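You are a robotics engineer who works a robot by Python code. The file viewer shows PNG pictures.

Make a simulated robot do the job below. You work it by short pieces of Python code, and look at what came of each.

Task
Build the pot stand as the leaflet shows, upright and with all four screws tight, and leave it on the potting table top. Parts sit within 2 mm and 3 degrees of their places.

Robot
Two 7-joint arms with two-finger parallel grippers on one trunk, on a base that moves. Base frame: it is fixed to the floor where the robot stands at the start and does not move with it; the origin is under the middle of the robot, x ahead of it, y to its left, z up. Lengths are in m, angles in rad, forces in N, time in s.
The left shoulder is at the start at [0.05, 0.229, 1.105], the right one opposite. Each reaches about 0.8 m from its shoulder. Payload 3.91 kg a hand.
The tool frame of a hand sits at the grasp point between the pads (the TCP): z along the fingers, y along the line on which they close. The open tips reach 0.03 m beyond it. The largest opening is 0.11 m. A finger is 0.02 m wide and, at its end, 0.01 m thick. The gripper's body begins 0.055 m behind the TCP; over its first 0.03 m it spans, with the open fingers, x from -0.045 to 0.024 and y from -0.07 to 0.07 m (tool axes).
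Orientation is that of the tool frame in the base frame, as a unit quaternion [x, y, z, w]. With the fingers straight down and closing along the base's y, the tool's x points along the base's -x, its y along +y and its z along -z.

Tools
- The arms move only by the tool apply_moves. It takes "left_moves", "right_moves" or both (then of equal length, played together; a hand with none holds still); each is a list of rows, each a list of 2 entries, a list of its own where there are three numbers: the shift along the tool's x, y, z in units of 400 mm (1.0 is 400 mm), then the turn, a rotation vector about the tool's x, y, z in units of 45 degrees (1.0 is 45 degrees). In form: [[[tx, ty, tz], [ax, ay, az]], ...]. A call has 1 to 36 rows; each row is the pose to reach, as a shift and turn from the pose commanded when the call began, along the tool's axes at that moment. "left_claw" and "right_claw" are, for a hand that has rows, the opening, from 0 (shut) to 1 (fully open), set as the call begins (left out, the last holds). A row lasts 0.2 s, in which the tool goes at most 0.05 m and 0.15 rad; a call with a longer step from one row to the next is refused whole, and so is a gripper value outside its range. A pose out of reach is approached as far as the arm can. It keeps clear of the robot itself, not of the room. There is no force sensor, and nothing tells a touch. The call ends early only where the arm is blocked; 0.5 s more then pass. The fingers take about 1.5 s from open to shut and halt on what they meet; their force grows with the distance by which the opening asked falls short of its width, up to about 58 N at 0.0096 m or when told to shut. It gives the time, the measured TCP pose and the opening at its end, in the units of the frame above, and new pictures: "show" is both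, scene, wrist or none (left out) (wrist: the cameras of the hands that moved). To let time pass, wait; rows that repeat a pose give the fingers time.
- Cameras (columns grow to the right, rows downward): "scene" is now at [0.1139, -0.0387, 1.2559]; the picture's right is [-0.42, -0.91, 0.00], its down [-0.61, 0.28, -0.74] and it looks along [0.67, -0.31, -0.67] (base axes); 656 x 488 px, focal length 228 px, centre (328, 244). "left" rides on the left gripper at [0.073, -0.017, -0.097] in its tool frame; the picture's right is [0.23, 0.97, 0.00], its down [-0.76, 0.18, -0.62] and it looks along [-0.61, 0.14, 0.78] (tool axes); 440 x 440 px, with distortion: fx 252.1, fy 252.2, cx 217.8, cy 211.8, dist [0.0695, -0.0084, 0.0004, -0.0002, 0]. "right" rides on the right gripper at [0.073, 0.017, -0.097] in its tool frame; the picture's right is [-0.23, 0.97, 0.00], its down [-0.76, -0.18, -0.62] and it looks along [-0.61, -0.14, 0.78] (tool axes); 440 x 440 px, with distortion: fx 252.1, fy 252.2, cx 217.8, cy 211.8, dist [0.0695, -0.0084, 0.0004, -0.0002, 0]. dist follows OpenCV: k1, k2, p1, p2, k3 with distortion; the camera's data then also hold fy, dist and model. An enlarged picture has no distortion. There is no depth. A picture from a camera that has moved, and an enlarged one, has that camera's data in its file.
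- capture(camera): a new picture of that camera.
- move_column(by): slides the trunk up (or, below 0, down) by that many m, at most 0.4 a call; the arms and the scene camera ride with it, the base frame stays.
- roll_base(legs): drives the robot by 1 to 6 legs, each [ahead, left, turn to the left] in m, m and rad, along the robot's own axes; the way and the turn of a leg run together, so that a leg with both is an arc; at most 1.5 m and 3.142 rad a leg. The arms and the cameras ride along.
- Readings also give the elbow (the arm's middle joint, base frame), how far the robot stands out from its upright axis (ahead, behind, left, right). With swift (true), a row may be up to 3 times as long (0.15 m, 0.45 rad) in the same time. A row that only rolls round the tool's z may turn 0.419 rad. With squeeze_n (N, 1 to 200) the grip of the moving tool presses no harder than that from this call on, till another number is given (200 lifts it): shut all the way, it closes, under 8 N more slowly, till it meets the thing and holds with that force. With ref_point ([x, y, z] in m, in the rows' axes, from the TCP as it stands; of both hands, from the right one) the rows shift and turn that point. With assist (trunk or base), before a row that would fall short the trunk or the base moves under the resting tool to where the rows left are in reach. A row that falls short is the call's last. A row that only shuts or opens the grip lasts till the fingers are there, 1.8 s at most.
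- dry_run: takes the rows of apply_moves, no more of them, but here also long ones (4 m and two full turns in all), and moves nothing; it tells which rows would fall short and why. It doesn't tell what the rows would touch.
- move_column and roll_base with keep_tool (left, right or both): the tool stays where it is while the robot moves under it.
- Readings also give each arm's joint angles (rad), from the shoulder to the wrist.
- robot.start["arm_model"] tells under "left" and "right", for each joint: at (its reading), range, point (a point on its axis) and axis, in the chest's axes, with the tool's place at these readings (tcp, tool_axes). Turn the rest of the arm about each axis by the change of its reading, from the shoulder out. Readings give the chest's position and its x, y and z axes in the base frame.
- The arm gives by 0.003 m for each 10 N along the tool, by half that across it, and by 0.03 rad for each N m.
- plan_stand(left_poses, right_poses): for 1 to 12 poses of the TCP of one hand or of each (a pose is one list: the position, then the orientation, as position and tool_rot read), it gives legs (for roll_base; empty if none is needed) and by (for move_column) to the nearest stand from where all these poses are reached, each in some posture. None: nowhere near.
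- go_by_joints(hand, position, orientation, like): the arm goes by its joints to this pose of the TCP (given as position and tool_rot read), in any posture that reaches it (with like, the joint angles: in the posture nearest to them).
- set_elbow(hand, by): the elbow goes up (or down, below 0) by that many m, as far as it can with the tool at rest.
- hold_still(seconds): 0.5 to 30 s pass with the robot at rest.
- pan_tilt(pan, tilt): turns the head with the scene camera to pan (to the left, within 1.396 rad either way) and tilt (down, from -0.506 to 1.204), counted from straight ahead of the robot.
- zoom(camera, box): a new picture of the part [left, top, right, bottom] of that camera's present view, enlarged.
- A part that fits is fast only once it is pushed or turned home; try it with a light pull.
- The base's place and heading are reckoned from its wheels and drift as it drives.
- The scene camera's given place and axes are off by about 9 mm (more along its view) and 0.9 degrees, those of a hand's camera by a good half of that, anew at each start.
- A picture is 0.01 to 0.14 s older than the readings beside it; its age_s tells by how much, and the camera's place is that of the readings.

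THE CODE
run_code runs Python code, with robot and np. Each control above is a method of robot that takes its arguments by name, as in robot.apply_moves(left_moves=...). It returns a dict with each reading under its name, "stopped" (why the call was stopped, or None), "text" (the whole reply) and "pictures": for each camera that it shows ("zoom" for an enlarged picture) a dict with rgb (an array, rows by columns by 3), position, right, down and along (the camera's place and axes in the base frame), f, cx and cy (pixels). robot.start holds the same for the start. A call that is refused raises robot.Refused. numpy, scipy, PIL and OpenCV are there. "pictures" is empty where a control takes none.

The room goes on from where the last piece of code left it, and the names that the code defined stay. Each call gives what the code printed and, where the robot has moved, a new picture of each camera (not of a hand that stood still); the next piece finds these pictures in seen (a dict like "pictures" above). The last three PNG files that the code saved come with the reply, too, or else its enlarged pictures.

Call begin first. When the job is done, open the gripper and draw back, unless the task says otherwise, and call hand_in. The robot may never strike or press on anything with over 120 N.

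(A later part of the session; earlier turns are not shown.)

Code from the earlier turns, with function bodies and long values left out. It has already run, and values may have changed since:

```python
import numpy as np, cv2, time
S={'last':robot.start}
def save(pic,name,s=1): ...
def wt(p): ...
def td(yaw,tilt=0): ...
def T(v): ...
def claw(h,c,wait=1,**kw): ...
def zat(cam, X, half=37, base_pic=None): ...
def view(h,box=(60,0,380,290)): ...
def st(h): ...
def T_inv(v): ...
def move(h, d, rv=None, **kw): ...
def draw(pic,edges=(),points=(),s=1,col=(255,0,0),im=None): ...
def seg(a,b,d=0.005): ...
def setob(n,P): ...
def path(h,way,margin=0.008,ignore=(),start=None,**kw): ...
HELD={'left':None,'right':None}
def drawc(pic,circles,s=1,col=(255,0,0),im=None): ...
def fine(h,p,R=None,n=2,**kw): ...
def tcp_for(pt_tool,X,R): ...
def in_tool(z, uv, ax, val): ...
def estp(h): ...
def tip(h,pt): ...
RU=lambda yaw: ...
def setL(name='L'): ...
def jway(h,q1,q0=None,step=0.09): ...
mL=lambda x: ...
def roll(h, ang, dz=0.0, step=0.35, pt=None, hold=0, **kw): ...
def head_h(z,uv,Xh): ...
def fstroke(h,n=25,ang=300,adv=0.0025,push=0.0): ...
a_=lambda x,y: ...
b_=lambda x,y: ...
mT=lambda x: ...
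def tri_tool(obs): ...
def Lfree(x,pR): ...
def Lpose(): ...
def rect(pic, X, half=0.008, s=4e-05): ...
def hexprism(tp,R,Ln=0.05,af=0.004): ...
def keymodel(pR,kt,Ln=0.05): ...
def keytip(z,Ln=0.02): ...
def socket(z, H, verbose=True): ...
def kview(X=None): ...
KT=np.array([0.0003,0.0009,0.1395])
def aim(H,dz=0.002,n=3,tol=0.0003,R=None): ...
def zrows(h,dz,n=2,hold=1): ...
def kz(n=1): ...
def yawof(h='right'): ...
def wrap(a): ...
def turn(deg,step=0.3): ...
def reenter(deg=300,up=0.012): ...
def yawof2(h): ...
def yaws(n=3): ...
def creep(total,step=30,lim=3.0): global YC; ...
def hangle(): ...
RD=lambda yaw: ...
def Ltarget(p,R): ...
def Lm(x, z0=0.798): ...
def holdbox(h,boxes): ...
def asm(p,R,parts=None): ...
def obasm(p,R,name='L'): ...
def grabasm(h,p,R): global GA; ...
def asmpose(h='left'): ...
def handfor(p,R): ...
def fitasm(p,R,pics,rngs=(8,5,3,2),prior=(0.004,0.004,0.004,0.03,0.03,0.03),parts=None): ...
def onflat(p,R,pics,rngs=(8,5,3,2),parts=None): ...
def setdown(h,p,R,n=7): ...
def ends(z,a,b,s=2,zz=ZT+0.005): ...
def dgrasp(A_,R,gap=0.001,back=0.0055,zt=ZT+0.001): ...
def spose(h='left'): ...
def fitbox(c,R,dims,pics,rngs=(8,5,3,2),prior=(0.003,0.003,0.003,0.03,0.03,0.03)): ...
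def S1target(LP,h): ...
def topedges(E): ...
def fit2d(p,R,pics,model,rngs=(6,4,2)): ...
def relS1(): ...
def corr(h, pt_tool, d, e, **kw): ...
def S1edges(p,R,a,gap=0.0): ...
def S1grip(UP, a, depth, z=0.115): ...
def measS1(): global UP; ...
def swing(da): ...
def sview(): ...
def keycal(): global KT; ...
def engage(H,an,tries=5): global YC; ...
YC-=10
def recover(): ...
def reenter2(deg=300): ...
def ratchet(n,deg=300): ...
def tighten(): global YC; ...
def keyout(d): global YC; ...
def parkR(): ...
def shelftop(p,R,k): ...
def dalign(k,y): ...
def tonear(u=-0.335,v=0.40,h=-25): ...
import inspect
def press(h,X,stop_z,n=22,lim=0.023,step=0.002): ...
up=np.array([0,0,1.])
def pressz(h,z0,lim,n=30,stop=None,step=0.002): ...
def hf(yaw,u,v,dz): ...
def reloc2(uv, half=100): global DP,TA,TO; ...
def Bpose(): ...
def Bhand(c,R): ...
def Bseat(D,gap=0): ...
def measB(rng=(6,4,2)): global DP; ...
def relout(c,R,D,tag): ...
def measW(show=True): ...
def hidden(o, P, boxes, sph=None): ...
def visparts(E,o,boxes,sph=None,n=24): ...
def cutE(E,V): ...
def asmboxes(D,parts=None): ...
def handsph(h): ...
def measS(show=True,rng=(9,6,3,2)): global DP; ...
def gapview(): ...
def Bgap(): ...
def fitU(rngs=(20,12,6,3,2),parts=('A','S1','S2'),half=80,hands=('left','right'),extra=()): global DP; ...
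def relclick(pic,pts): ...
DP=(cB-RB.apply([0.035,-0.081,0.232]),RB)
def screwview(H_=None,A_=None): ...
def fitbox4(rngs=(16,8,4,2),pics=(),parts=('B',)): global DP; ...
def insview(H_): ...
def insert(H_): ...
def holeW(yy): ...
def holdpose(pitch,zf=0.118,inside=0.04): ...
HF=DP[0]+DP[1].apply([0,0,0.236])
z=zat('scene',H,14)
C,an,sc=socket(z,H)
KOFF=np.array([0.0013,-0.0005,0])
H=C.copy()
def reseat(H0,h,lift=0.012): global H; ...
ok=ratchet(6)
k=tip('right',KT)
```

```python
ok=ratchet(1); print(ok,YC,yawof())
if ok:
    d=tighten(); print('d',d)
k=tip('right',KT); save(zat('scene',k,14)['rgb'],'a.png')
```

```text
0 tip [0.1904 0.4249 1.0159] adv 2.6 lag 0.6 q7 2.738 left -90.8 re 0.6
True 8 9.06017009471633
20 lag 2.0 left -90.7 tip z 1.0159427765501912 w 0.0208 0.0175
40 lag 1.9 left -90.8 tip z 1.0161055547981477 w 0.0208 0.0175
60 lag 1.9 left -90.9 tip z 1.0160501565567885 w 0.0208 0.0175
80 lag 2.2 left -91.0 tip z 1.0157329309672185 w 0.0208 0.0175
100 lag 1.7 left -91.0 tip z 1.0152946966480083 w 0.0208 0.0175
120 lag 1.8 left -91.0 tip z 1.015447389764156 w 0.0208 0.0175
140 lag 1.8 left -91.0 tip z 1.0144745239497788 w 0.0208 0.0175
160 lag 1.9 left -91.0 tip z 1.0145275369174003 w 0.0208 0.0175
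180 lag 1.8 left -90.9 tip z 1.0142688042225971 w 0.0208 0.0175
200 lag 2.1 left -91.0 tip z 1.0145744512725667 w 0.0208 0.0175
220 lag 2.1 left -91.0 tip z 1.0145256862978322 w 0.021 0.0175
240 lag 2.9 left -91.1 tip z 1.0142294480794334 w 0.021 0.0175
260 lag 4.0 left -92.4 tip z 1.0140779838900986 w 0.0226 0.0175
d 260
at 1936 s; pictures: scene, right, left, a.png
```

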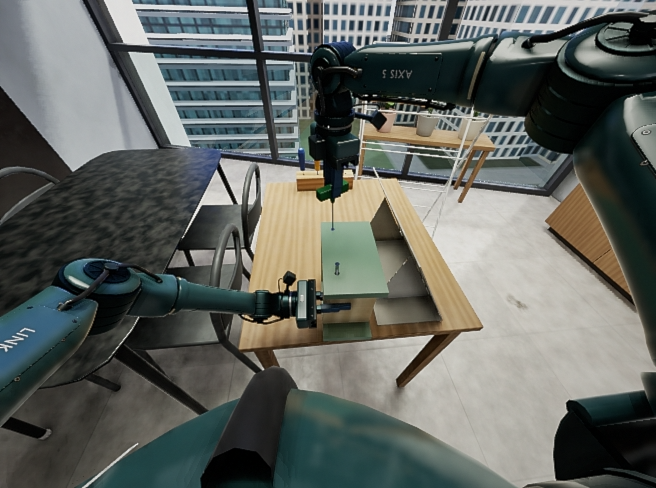

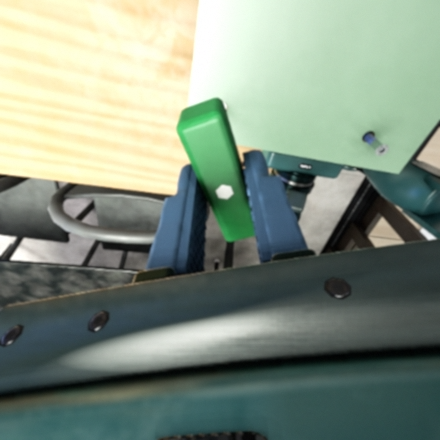

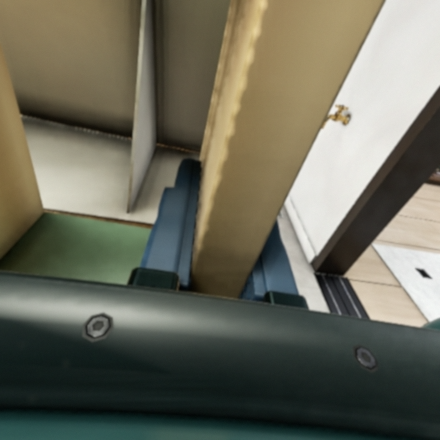

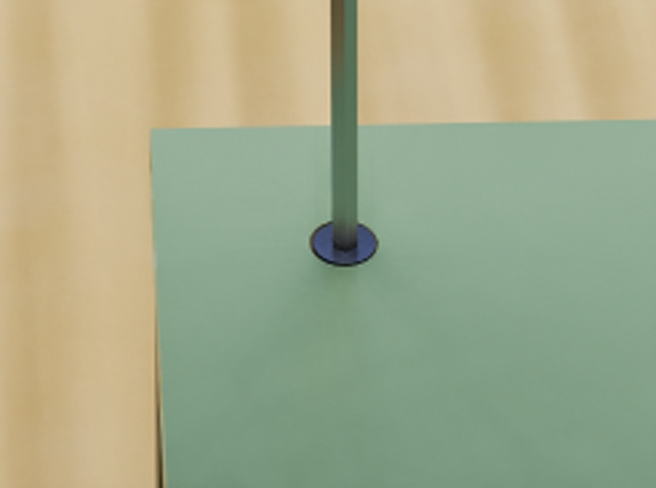

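```python
def barang():
    # angle of the key's bar (from its long top edge in the right camera) in the tool frame
    z=view('right',(150,70,290,210)); a=z['rgb'].astype(float); g=a[...,1]-(a[...,0]+a[...,2])/2
    m=(g>38)&(a[...,0]<150); ys=np.arange(150,250); xl=[];xr=[]
    for y in ys:
        i=np.where(m[y])[0]
        xl.append(i.min() if len(i) else np.nan)
    P=np.array([in_tool(z,(x,y),np.array([0,0,1.]),0.005) for x,y in zip(xl,ys) if np.isfinite(x)])
    return np.degrees(np.arctan(np.polyfit(P[:,0],P[:,1],1)[0]))
def tstate(): 
    hy=yawof(); ly=yawof2('left'); w=S['last']['right_grip_width']; b=barang()
    print('cmd',YC,'hand %.1f'%hy,'lag %.1f'%wrap(hy-YC),'box %.1f'%ly,'w',w,'bar %.1f'%b)
tstate()
for i in range(3):
    r=roll('right',np.radians(4),step=0.2,pt=KT,hold=2); YC-=4; d+=4; tstate()
```

```text
cmd -252 hand 112.0 lag 4.0 box -92.4 w 0.0226 bar 5.4
cmd -256 hand 108.2 lag 4.2 box -92.5 w 0.0225 bar 4.6
cmd -260 hand 104.2 lag 4.2 box -92.6 w 0.0237 bar 7.1
cmd -264 hand 100.4 lag 4.4 box -92.8 w 0.0243 bar 8.5
at 1939 s; pictures: scene, right, 4222_zoom.png, 4226_zoom.png, 4230_zoom.png
```

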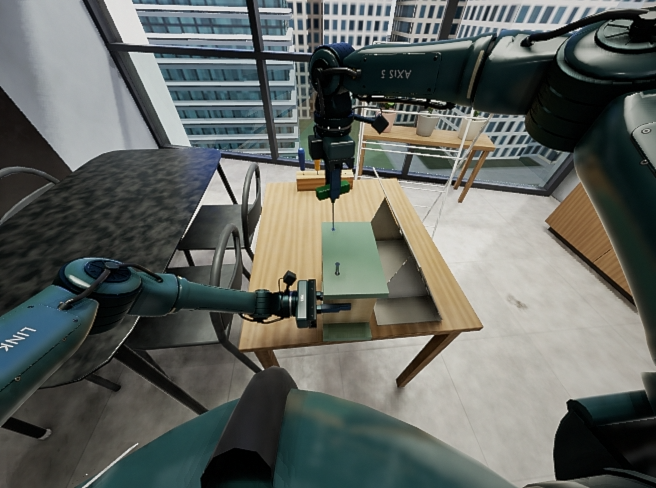

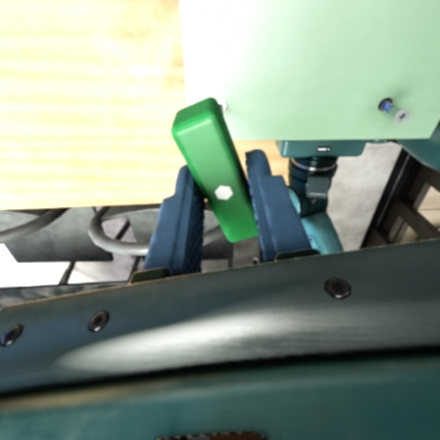

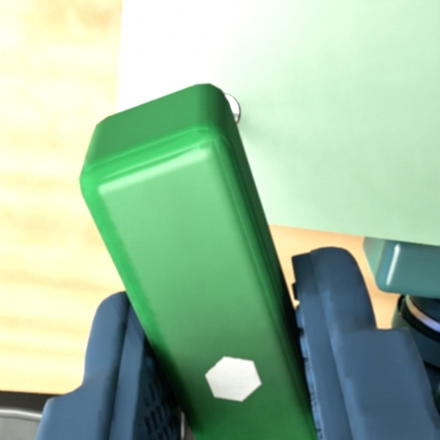

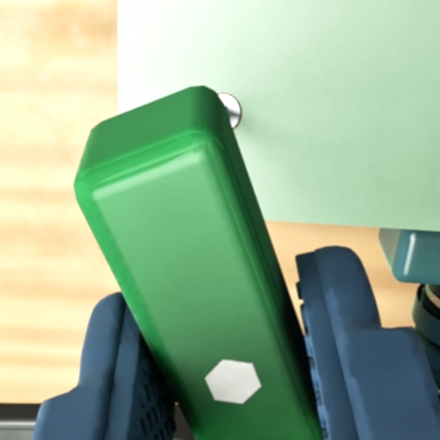

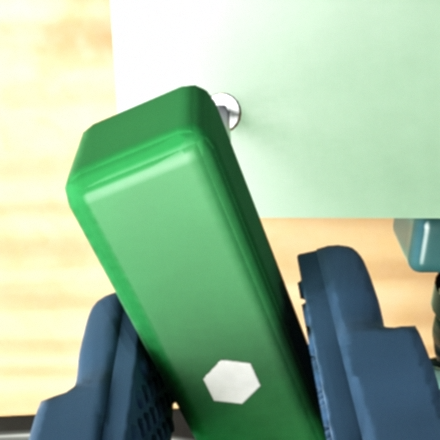

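```python
def keyout2(d,back):
    global YC
    r=roll('right',-np.radians(back),step=0.1,pt=KT,hold=2); YC+=back; tstate()
    zrows('right',-0.02,4); zrows('right',-0.045,2); roll('right',-np.radians(d-back),step=0.4,pt=KT,hold=1); YC+=d-back
keyout2(d,14)
save(fitbox4(rngs=(8,5,3,2)),'b.png')
HF=DP[0]+DP[1].apply([0,0,0.236]); HN=DP[0]+DP[1].apply([0,-0.14,0.236])
save(np.concatenate([zat('scene',HF,12)['rgb'],zat('scene',HN+[0,0,0.012],16)['rgb']],1),'a.png'); st('right'); st('left')
```

```text
cmd -250 hand 110.6 lag 0.6 box -91.6 w 0.0208 bar 5.3
n 174 med px 0.5
fit2d [-0.3 -0.1] -0.04
n 315 med px 0.37
fit2d [0.  0.1] 0.02
frame [0.1902 0.4266 0.7803] -90.21
right uvz [0.1927 0.4257 1.213 ] z [ 0.001 -0.009 -1.   ] y [-0.141  0.99  -0.009] w 0.0208 q [ 1.83  0.24 -1.54  1.07 -1.4   1.78 -2.43] elb [-0.01  0.22  1.34]
left uvz [0.0496 0.4168 0.8996] z [-0.002 -1.     0.015] y [-1.     0.002  0.   ] w 0.0176 q [ 1.13  0.23 -2.21  1.19 -2.28 -0.89  0.33] elb [-0.04  0.79  1.12]
at 1946 s; pictures: scene, right, left, b.png, a.png
```

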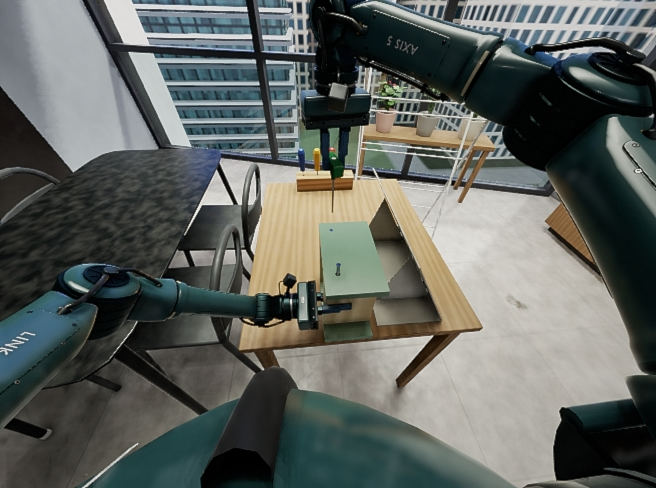

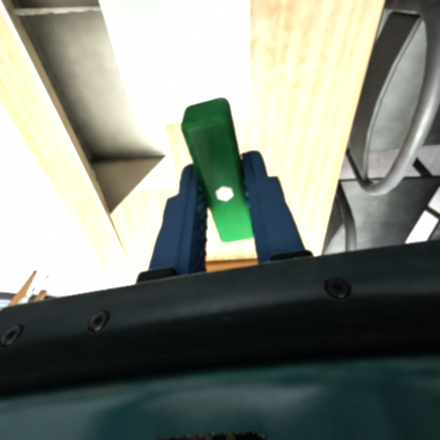

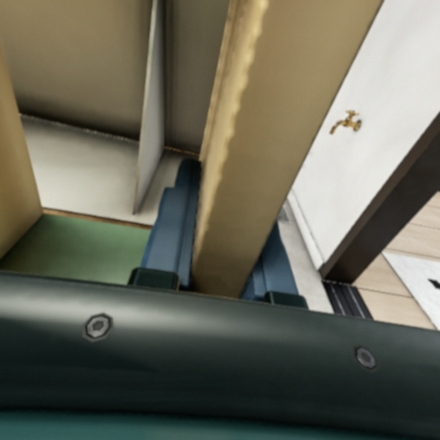

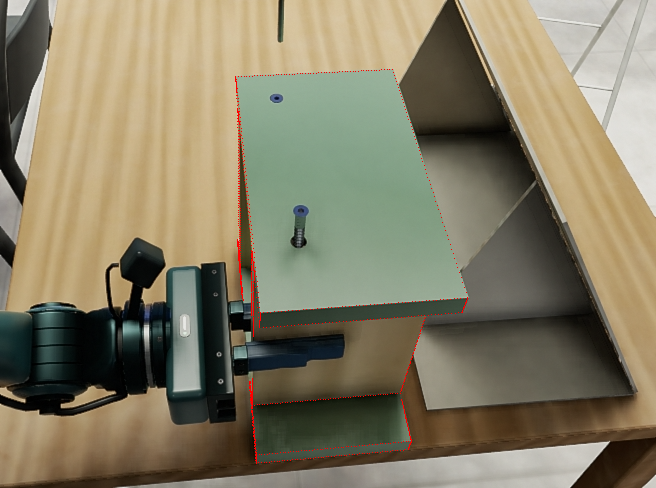

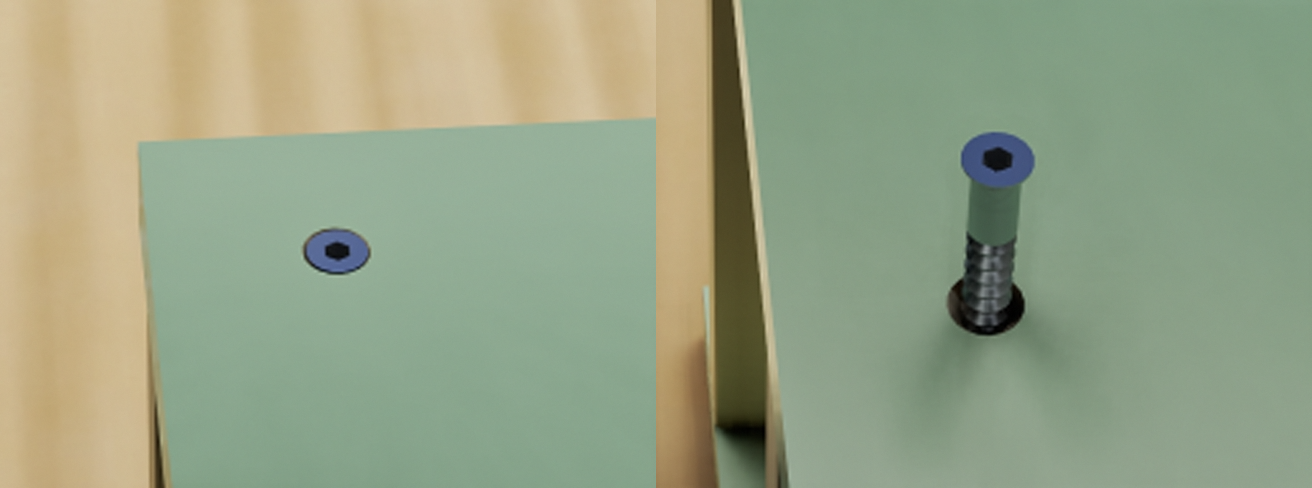

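```python
setob('scr',seg(wt(HN),wt(HN)+[0,0,0.03],0.005))
RK=td(35,0); pk=tcp_for(KT,HN+[0,0,0.028+0.035],RK)
path('right',[(pk+[0,0,0.005],RK),(pk,RK)],vmax=0.03,hold=1)
s=keycal(); print(KT)
H=HN+[0,0,0.0283]; z=zat('scene',H,14)
C,an,sc=socket(z,H); print('lean',(T_inv(C-HN)*1e3).round(1)); save(drawc(z,[(C,up,0.005),(HN,up,0.0052)]),'a.png'); st('right')
```

```text
clear {'L': (0.053, 'held'), 'scr': (0.028, 'held')}
right uvz [0.0493 0.4287 1.2196] z [-0.004  0.004 -1.   ] y [-0.572  0.82   0.006] w 0.0208 q [ 1.87  0.48 -1.44  1.75 -1.25  1.78 -2.43] elb [-0.04  0.15  1.34]
Traceback (most recent call last):
  File "code334", line 4, in <module>
    s=keycal(); print(KT)
  File "code225", line 9, in keycal
    z=zat('scene',tip('right',KT)+[0,0,0.004],14); tk,dx,E=keytip(z); R=estp('right')[1]; out.append((dx,T_inv(R.apply([1,0,0]))[:2],T_inv(R.apply([0,1,0]))[:2]))
                                                           ~~~~~~^^^
  File "code151", line 10, in keytip
    x=least_squares(f,x,loss='cauchy',f_scale=max(0.8,rng/4),x_scale=1e-3).x
      ~~~~~~~~~~~~~^^^^^^^^^^^^^^^^^^^^^^^^^^^^^^^^^^^^^^^^^^^^^^^^^^^^^^^
  File "code151", line 9, in f
    E=m(x);A=np.array([e[0] for e in E]);B=np.array([e[1] for e in E]);return ((pj(z,A[ei]+(B[ei]-A[ei])*tt[:,None])-q)*n).sum(1)
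                                                                                     ~^^^^
IndexError: arrays used as indices must be of integer (or boolean) type
at 1952 s; pictures: scene, right, 4250_zoom.png, 4256_zoom.png, 4262_zoom.png
```

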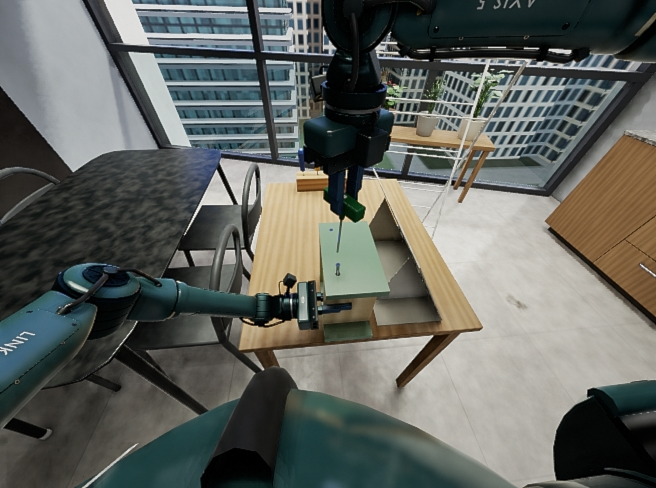

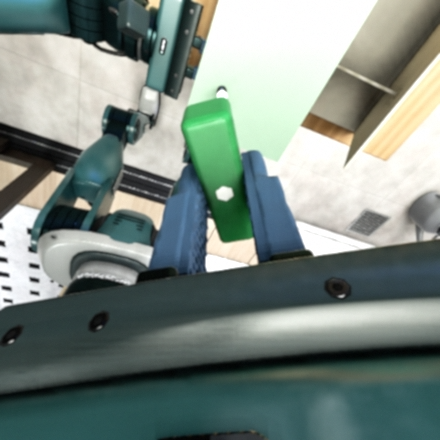

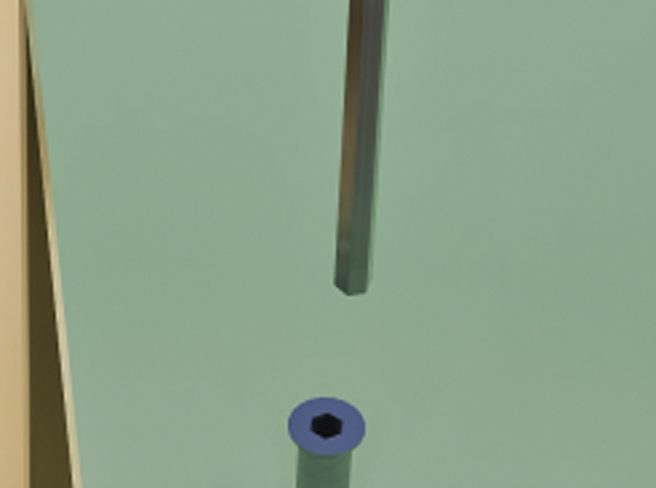

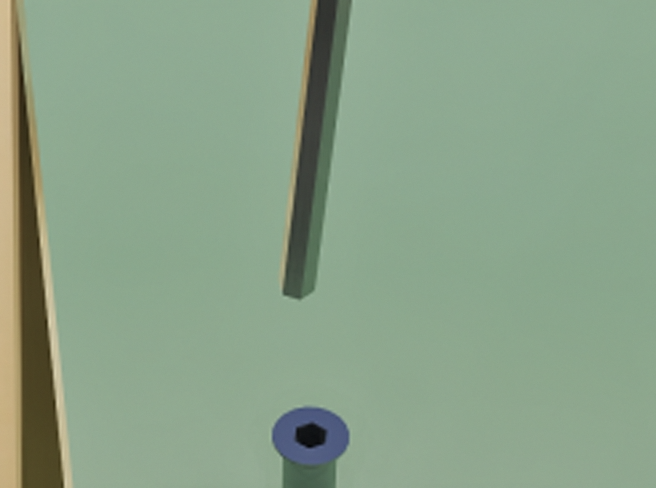

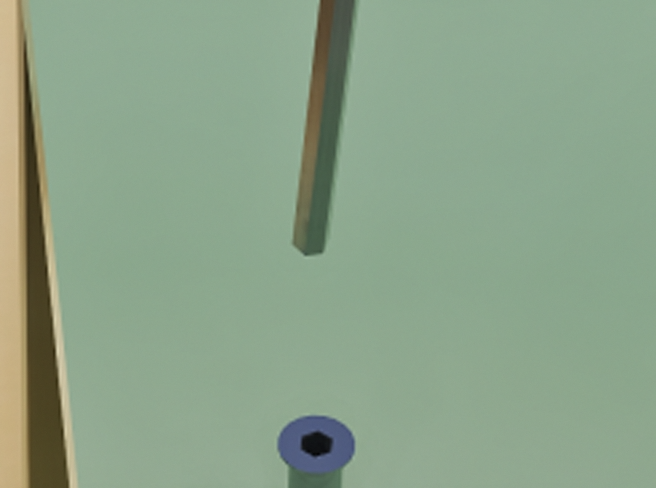

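```python
roll('right',-np.pi,step=0.4,pt=KT,hold=1); print(yawof())
KT=np.array([0.0052,0.0,0.1394])
s=keycal(); print(KT)
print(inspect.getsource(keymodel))
```

```text
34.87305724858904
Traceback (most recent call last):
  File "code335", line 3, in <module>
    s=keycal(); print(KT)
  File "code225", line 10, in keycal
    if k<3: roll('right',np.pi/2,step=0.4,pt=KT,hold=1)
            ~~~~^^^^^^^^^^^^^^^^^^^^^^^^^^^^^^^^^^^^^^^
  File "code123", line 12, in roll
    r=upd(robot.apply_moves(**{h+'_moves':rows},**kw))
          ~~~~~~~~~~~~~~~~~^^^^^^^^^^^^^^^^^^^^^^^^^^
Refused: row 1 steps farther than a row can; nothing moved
at 1955 s; pictures: scene, right, 4269_zoom.png
```

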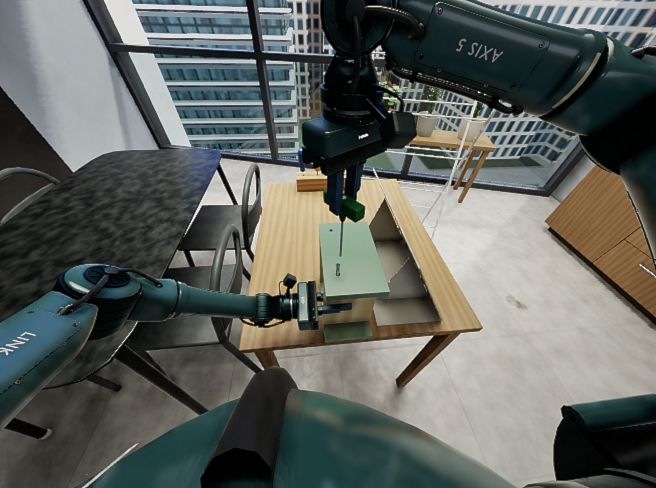

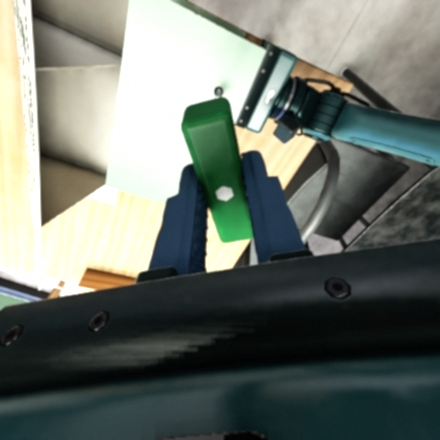

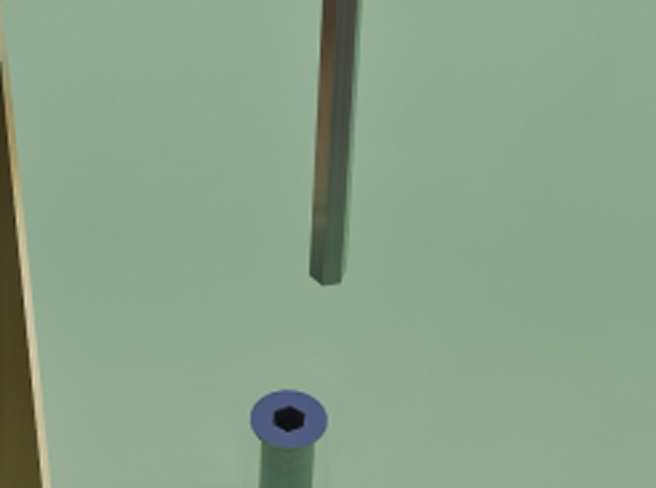

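```python
roll('right',np.radians(215),step=0.4,hold=1); print(yawof())
Ee=DP[0]+DP[1].apply([0.035,-0.191,0.236]); print(wt(Ee))
RK=td(180-0.2,0); K0=np.array([0,0,0.1394])
HELDR=HELD['right']
path('right',[(tcp_for(K0,Ee+T([-0.018,0,0.055]),RK),RK)],vmax=0.025,quiet=True,margin=-1)
fine('right',tcp_for(K0,Ee+T([-0.014,0,-0.006]),RK),RK,vmax=0.015,margin=-1)
z=zat('scene',Ee+T([-0.005,0,0]),14); p,R=estp('right')
save(draw(z,[(p+R.apply([0,0,0.10]),p+R.apply(K0)),(Ee+T([0,-0.03,0]),Ee+T([0,0.03,0]))],points=[p+R.apply(KT)]),'a.png')
```

```text
179.91287499837057
[-0.0009  0.3923  1.0163]
right uvz [-0.0143  0.3922  1.1508] z [-0.    -0.002 -1.   ] y [-0.004 -1.     0.002] w 0.0207 q [ 2.22  0.61 -1.98  2.13 -1.12  1.3   1.36] elb [-0.1   0.11  1.41]
at 1965 s; pictures: scene, right, a.png
```

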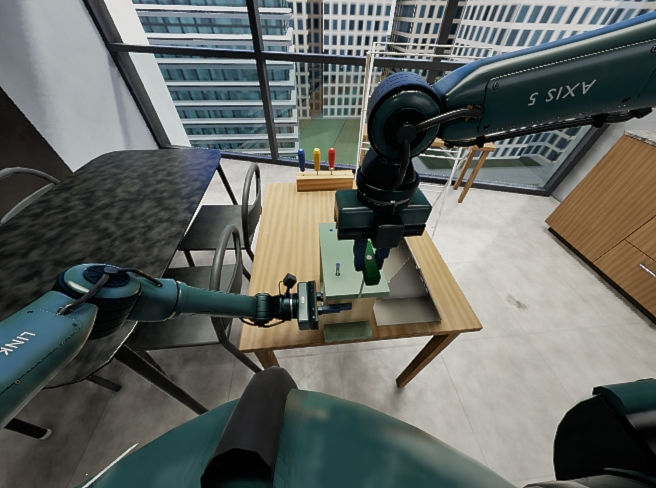

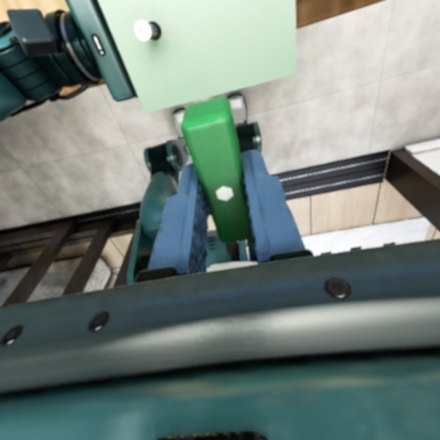

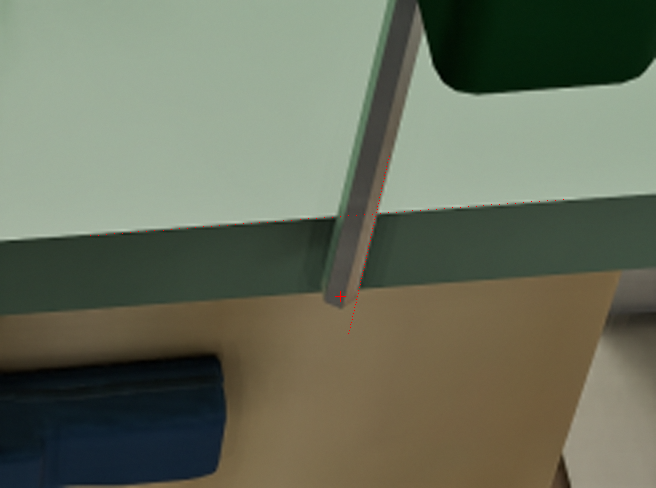

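```python
claw('right',0,wait=2,squeeze_n=12); print(S['last']['right_grip_width'])
move('right',[0.0115,0,0],vmax=0.003,quiet=True,hold=2,margin=-1); print(wt(tip('right',K0)))
claw('right',0,wait=2,squeeze_n=200); print(S['last']['right_grip_width'])
move('right',[-0.008,0,0],vmax=0.005,quiet=True,hold=1,margin=-1)
z=zat('scene',Ee+T([-0.005,0,0]),14); p,R=estp('right')
save(draw(z,[(p+R.apply([0,0,0.10]),p+R.apply(K0)),(Ee+T([0,-0.03,0]),Ee+T([0,0.03,0]))],points=[p+R.apply(K0)]),'a.png')
move('right',[0,0,0.07],vmax=0.025,quiet=True,margin=-1)
roll('right',-np.radians(215),step=0.4,hold=1); print(yawof())
KT=np.array([0.0007,0.0,0.1395]); RK=td(35,0); pk=tcp_for(KT,HN+[0,0,0.028+0.035],RK)
path('right',[(pk,RK)],vmax=0.03,hold=1)
s=keycal(); print(KT)
```

```text
0.0213
[-0.0053  0.3921  1.0121]
0.0209
34.90286977716054
clear {'L': (0.058, 'held'), 'scr': (0.028, 'held')}
right uvz [0.0507 0.4267 1.2185] z [ 0.     0.005 -1.   ] y [-0.57   0.822  0.004] w 0.0208 q [ 1.83  0.48 -1.41  1.76 -1.28  1.79 -2.42] elb [-0.04  0.15  1.34]
Traceback (most recent call last):
  File "code337", line 11, in <module>
    s=keycal(); print(KT)
  File "code225", line 9, in keycal
    z=zat('scene',tip('right',KT)+[0,0,0.004],14); tk,dx,E=keytip(z); R=estp('right')[1]; out.append((dx,T_inv(R.apply([1,0,0]))[:2],T_inv(R.apply([0,1,0]))[:2]))
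                                                           ~~~~~~^^^
  File "code151", line 10, in keytip
    x=least_squares(f,x,loss='cauchy',f_scale=max(0.8,rng/4),x_scale=1e-3).x
      ~~~~~~~~~~~~~^^^^^^^^^^^^^^^^^^^^^^^^^^^^^^^^^^^^^^^^^^^^^^^^^^^^^^^
  File "code151", line 9, in f
    E=m(x);A=np.array([e[0] for e in E]);B=np.array([e[1] for e in E]);return ((pj(z,A[ei]+(B[ei]-A[ei])*tt[:,None])-q)*n).sum(1)
                                                                                     ~^^^^
IndexError: arrays used as indices must be of integer (or boolean) type
at 1977 s; pictures: scene, right, a.png
```

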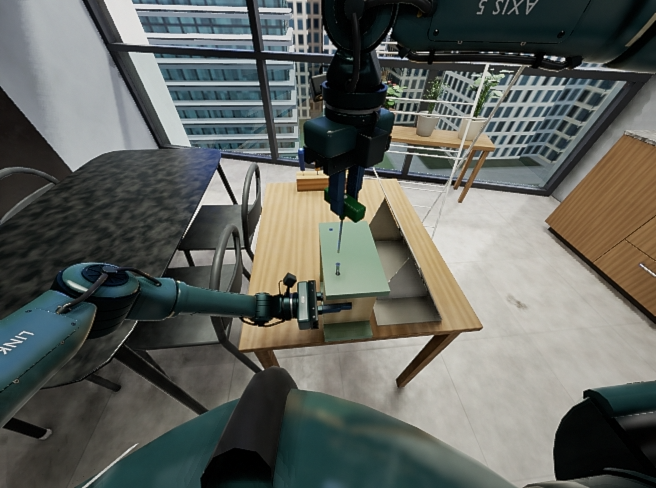

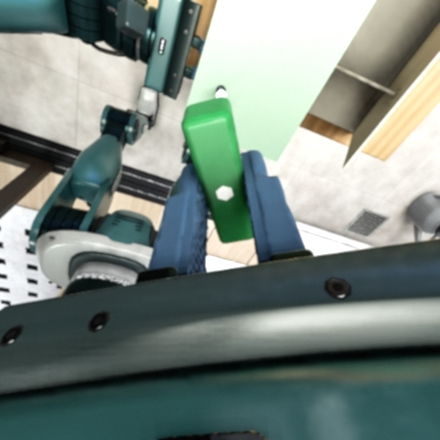

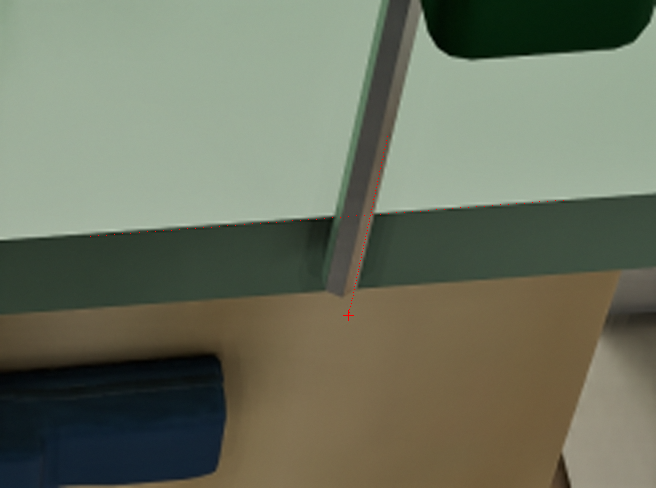

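```python
roll('right',np.radians(35),step=0.4,hold=1); print(yawof())
RK=td(180-0.2,0)
path('right',[(tcp_for(K0,Ee+T([-0.018,0,0.06]),RK),RK)],vmax=0.025,quiet=True,margin=-1)
fine('right',tcp_for(K0,Ee+T([-0.012,0,-0.006]),RK),RK,vmax=0.015,margin=-1)
def nudge(dx,n=10):
    claw('right',0,wait=3,squeeze_n=n)
    move('right',[dx,0,0],vmax=0.003,quiet=True,hold=3,margin=-1); print('pushed',wt(tip('right',K0)))
    move('right',[-dx,0,0],vmax=0.005,quiet=True,hold=1,margin=-1)
    claw('right',0,wait=2,squeeze_n=200); print(S['last']['right_grip_width'])
    z=zat('scene',Ee+T([-0.005,0,0]),14); p,R=estp('right')
    save(draw(z,[(p+R.apply([0,0,0.10]),p+R.apply(K0)),(Ee+T([0,-0.03,0]),Ee+T([0,0.03,0]))],points=[p+R.apply(K0+[x,0,0]) for x in (0,0.003,0.006)]),'a.png')
nudge(0.0135)
```

```text
179.70746515991567
right uvz [-0.013   0.3927  1.1511] z [ 0.002 -0.004 -1.   ] y [-0.007 -1.     0.004] w 0.0208 q [ 2.18  0.62 -1.94  2.13 -1.15  1.34  1.38] elb [-0.09  0.11  1.4 ]
pushed [-0.0005  0.3912  1.0112]
0.021
at 1987 s; pictures: scene, right, a.png
```

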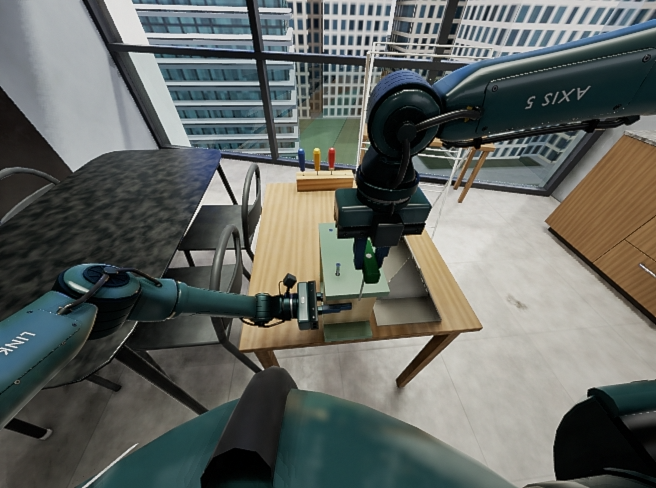

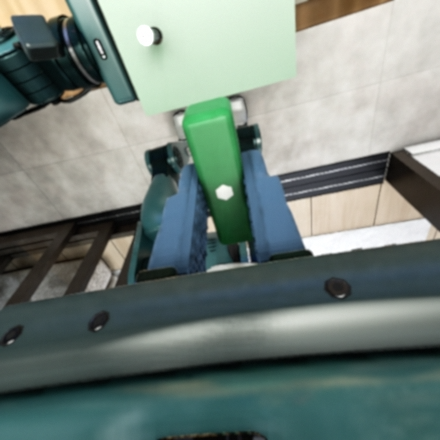

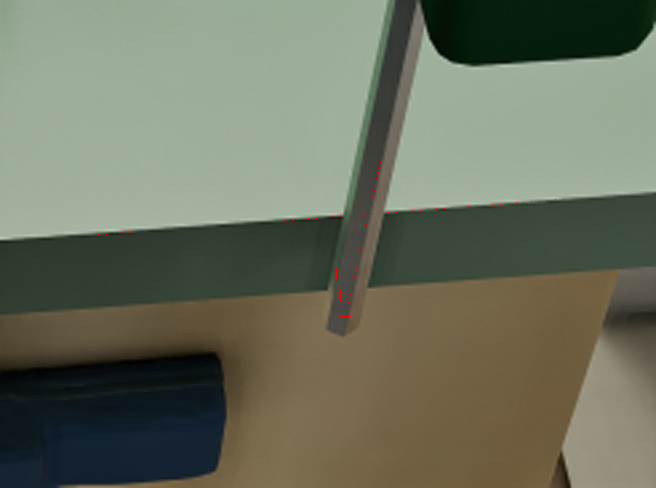

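```python
move('right',[0,0,0.07],vmax=0.025,quiet=True,margin=-1)
roll('right',-np.radians(215),step=0.4,hold=1); print(yawof())
KT=np.array([-0.001,0.0,0.1395]); RK=td(35,0); pk=tcp_for(KT,HN+[0,0,0.028+0.035],RK)
path('right',[(pk,RK)],vmax=0.03,hold=1)
s=keycal(); print(KT)
H=HN+[0,0,0.0283]; z=zat('scene',H,14)
C,an,sc=socket(z,H); print('lean',(T_inv(C-HN)*1e3).round(1)); save(drawc(z,[(C,up,0.005),(HN,up,0.0052)]),'a.png'); st('right')
```

```text
34.376958853275376
clear {'L': (0.058, 'held'), 'scr': (0.028, 'held')}
right uvz [0.0497 0.4259 1.2188] z [ 0.003 -0.003 -1.   ] y [-0.573  0.82  -0.004] w 0.021 q [ 1.86  0.49 -1.45  1.76 -1.26  1.77 -2.43] elb [-0.04  0.15  1.34]
dx [ 1.3  0.2  1.5 -0.1  0.5  0.7  1.1 -0.2] tool xy, common uv [-0.14 -0.14  1.08  0.12]
[-0.0011 -0.0001  0.1395]
socket [0.0533 0.4283 1.0446] angle 48 score 0.97
lean [ 3.1  1.2 28.3]
right uvz [0.0504 0.4262 1.2184] z [ 0.001 -0.002 -1.   ] y [-0.573  0.819 -0.003] w 0.021 q [ 1.86  0.48 -1.44  1.76 -1.27  1.78 -2.43] elb [-0.04  0.15  1.34]
at 2001 s; pictures: scene, right, a.png
```

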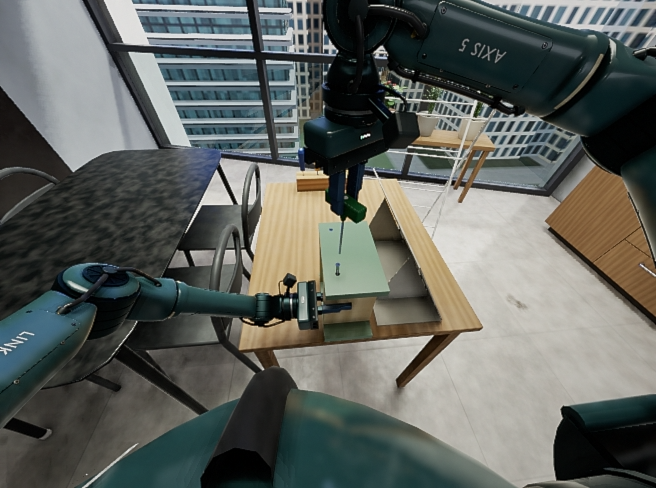

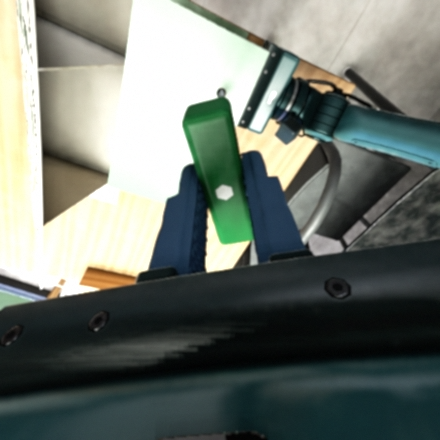

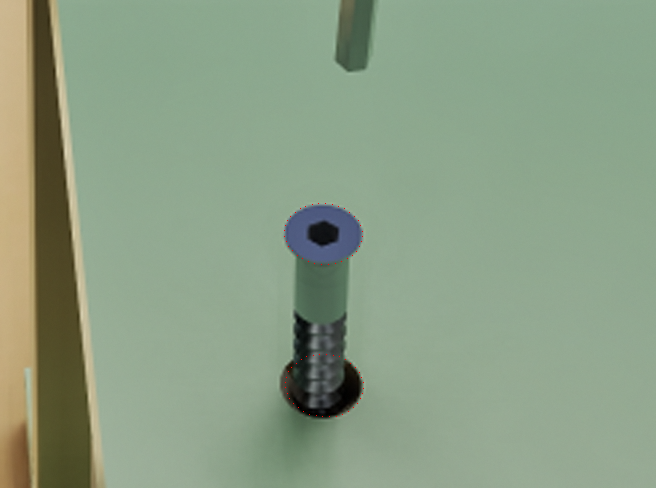

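```python
def engage(H,yaw,tries=5,need=0.0019):
    global YC
    RK=td(yaw,0); YC=yaw
    fine('right',tcp_for(KT,H+T(KOFF)+[0,0,0.004],RK),RK,margin=-1)
    for t in range(tries):
        for i in range(2):
            z=zat('scene',H+[0,0,0.002],14); tk,dx,E=keytip(z); d=T_inv(H+[0,0,0.003]-tk); print('  aim',(d*1e3).round(1))
            if np.abs(d[:2]).max()<0.0004: break
            move('right',[d[0]*0.6,d[1]*0.8,0],quiet=True,hold=1,margin=-1)
        dz=kz()[2]-H[2]+0.006
        zrows('right',dz,4); k=kz(); print('tip',k,'depth %.1f'%((H[2]-k[2])*1e3))
        if H[2]-k[2]>need: return True
        if t<tries-1:
            zrows('right',-0.009); move('right',[[-0.0007,0,0],[0.0014,0,0],[-0.0007,0,0]][t%3],quiet=True,hold=1,margin=-1)
    return False
KOFF=np.array([-0.0007,0,0]); H=C.copy()
ok=engage(H,48,tries=1); print(ok,YC,kz(),yawof()); save(kview(H),'a.png'); st('right')
```

```text
right uvz [0.0519 0.4281 1.1882] z [ 0.001 -0.006 -1.   ] y [-0.741  0.671 -0.004] w 0.021 q [ 1.8   0.49 -1.46  1.8  -1.33  1.74 -2.64] elb [-0.03  0.15  1.32]
  aim [-0.5 -0.  -1. ]
  aim [-0.5 -0.2 -1.1]
tip [0.0523 0.4278 1.0434] depth 1.2
False 48 [0.0523 0.4278 1.0434] 47.88127649748099
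right uvz [0.0512 0.4267 1.1828] z [ 0.003  0.001 -1.   ] y [-0.742  0.671 -0.002] w 0.021 q [ 1.78  0.5  -1.47  1.81 -1.34  1.72 -2.64] elb [-0.04  0.14  1.32]
at 2006 s; pictures: scene, right, a.png
```

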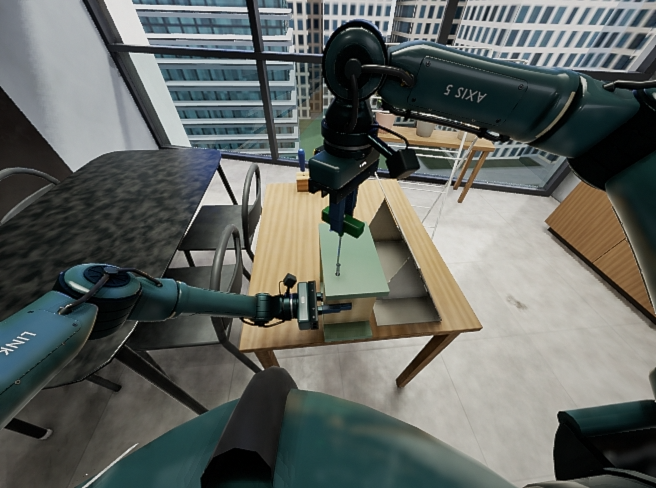

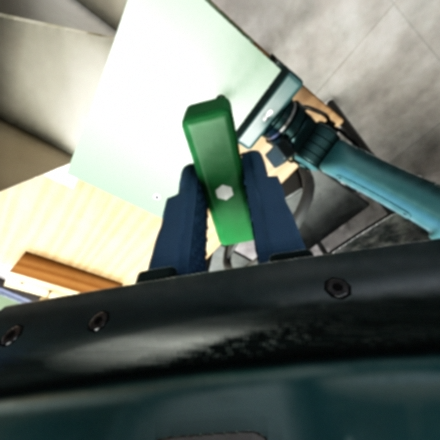

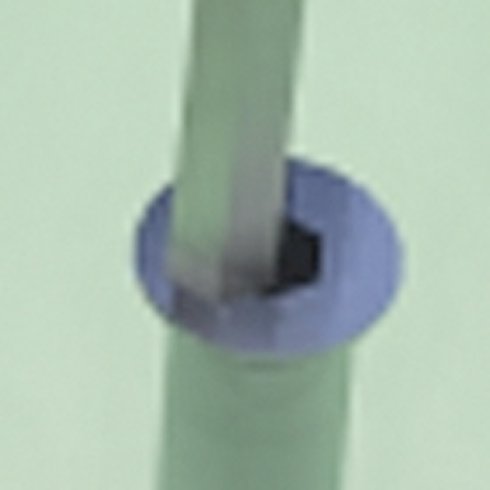

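```python
zrows('right',-0.018,3)
z=zat('scene',HN+[0,0,0.0283],14)
C,an,sc=socket(z,HN+[0,0,0.0283]); print('lean',(T_inv(C-HN)*1e3).round(1)); save(drawc(z,[(C,up,0.005),(HN,up,0.0052)]),'b.png')
H=C.copy(); yaw=26+(an-26)%60
KT[2]=0.1387
ok=engage(H,yaw,tries=1); print(ok,YC,kz(),yawof()); save(kview(H),'a.png'); st('right')
```

```text
socket [0.0534 0.4263 1.0446] angle 48 score 0.97
lean [ 3.2 -0.8 28.3]
right uvz [0.0521 0.4264 1.1872] z [ 0.    -0.004 -1.   ] y [-0.748  0.664 -0.003] w 0.021 q [ 1.79  0.5  -1.46  1.8  -1.33  1.74 -2.65] elb [-0.03  0.14  1.32]
  aim [ 0.7 -1.  -0.9]
  aim [ 0.9 -0.1 -2. ]
tip [0.053  0.4258 1.0426] depth 2.0
True 48 [0.053  0.4258 1.0426] 48.3902562963963
right uvz [0.0521 0.4253 1.1814] z [ 0.001 -0.005 -1.   ] y [-0.748  0.664 -0.004] w 0.021 q [ 1.78  0.5  -1.46  1.8  -1.35  1.73 -2.65] elb [-0.03  0.14  1.32]
at 2014 s; pictures: scene, b.png, a.png
```

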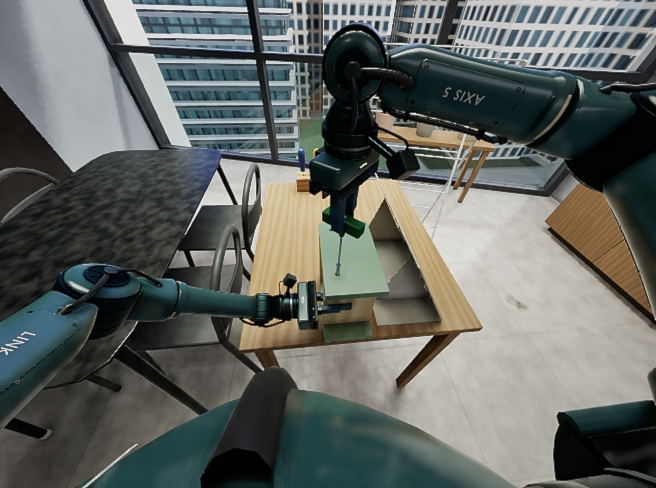

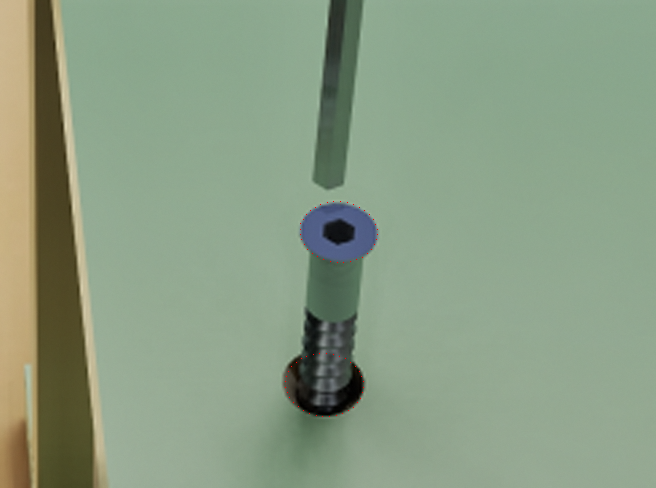

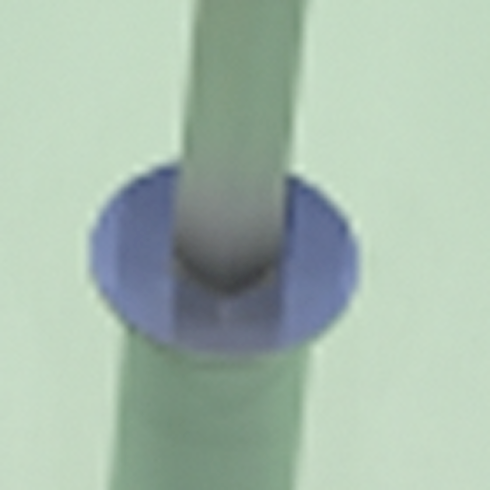

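```python
move('right',[-0.003,0.0008,0],vmax=0.002,quiet=True,hold=1,margin=-1); print(kz())
def lookscrew(H0):
    k=tip('right',KT); z=zat('scene',(k+H0)/2,14); h=k[2]-H0[2]+0.0022
    return drawc(z,[(H0+[0,0,h],up,0.005),(H0,up,0.0052)])
a=lookscrew(HN)
z0=kz(); lag,r=turn(300); z1=kz(); print(z1,'adv',(z0[2]-z1[2])*1e3,'lag',lag,S['last']['right_joint angles'][6])
save(np.concatenate([a,lookscrew(HN)],1),'a.png')
```

```text
[0.0526 0.4264 1.0428]
[0.0502 0.4274 1.0393] adv 3.5233248221633318 lag 0.3966891783720712 2.428
at 2018 s; pictures: scene, right, a.png
```

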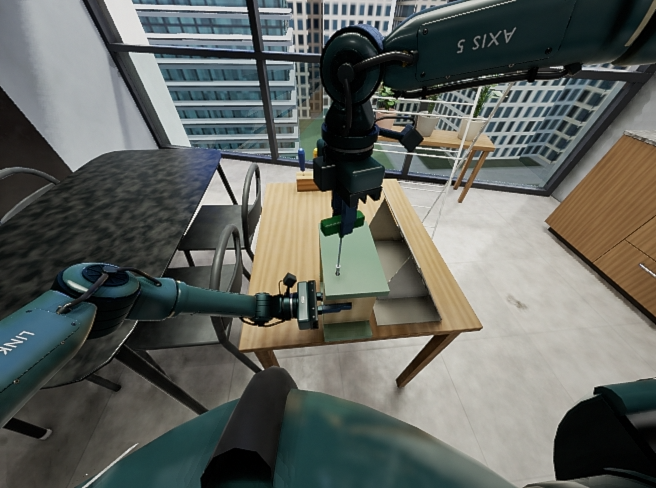

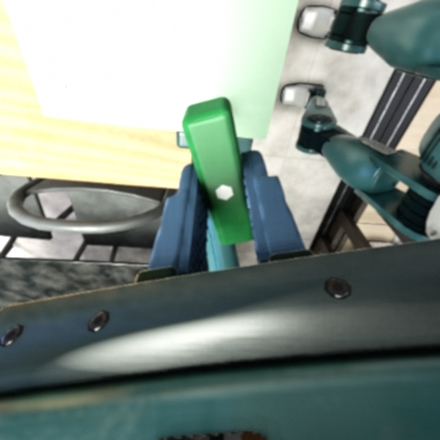

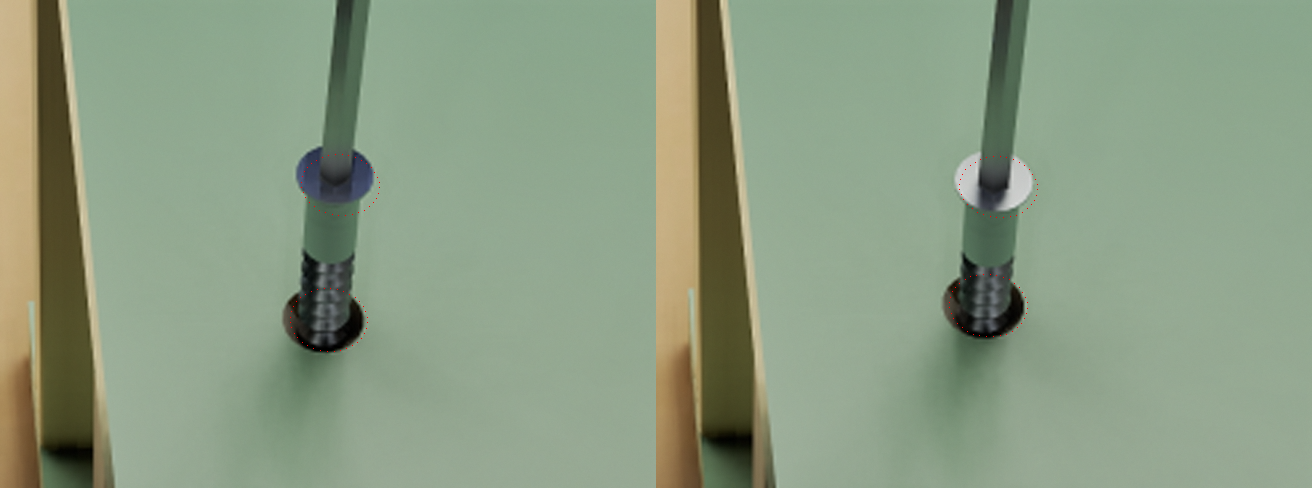

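```python
def reenter3(H0,deg=300):
    global H
    z0=kz()[2]; e=reenter(deg)
    if e<=0.0014: return e
    print('  missed (%.1f)'%(e*1e3)); zrows('right',-0.018,3)
    hh=z0-H0[2]+0.0024; z=zat('scene',H0+[0,0,hh],14); C,an,sc=socket(z,H0+[0,0,hh])
    if sc<0.8: return 0.01
    H=C.copy(); yaw=YC+wrap((an-YC)*6)/6
    ok=engage(H,yaw,tries=4,need=0.0013)
    return kz()[2]-z0 if ok else 0.01
def ratchet3(H0,n,deg=300):
    for i in range(n):
        z0=kz(); lag,r=turn(deg); z1=kz(); ly=yawof2('left')
        print(i,'tip',z1,'adv %.1f'%((z0[2]-z1[2])*1e3),'lag %.1f'%lag,'q7',S['last']['right_joint angles'][6],'left',round(ly,1),end=' ')
        if r['stopped'] or lag>3 or z0[2]-z1[2]<0.001*deg/300: print('STOP');return False
        e=reenter3(H0,deg); print('re %.1f'%(e*1e3))
        if e>0.0014: print('NOT IN');return False
    return True
e=reenter3(HN); print('re %.1f'%(e*1e3))
if e<0.0014: print(ratchet3(HN,3))
save(lookscrew(HN),'a.png')
```

```text
re -0.7
0 tip [0.051  0.4269 1.0367] adv 1.8 lag 0.2 q7 2.457 left -90.2 re 0.4
1 tip [0.051  0.4275 1.034 ] adv 3.2 lag 0.5 q7 2.47 left -90.2 re 0.4
2 tip [0.0503 0.428  1.032 ] adv 2.4 lag 0.7 q7 2.494 left -90.4 re -0.1
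True
at 2052 s; pictures: scene, right, a.png
```

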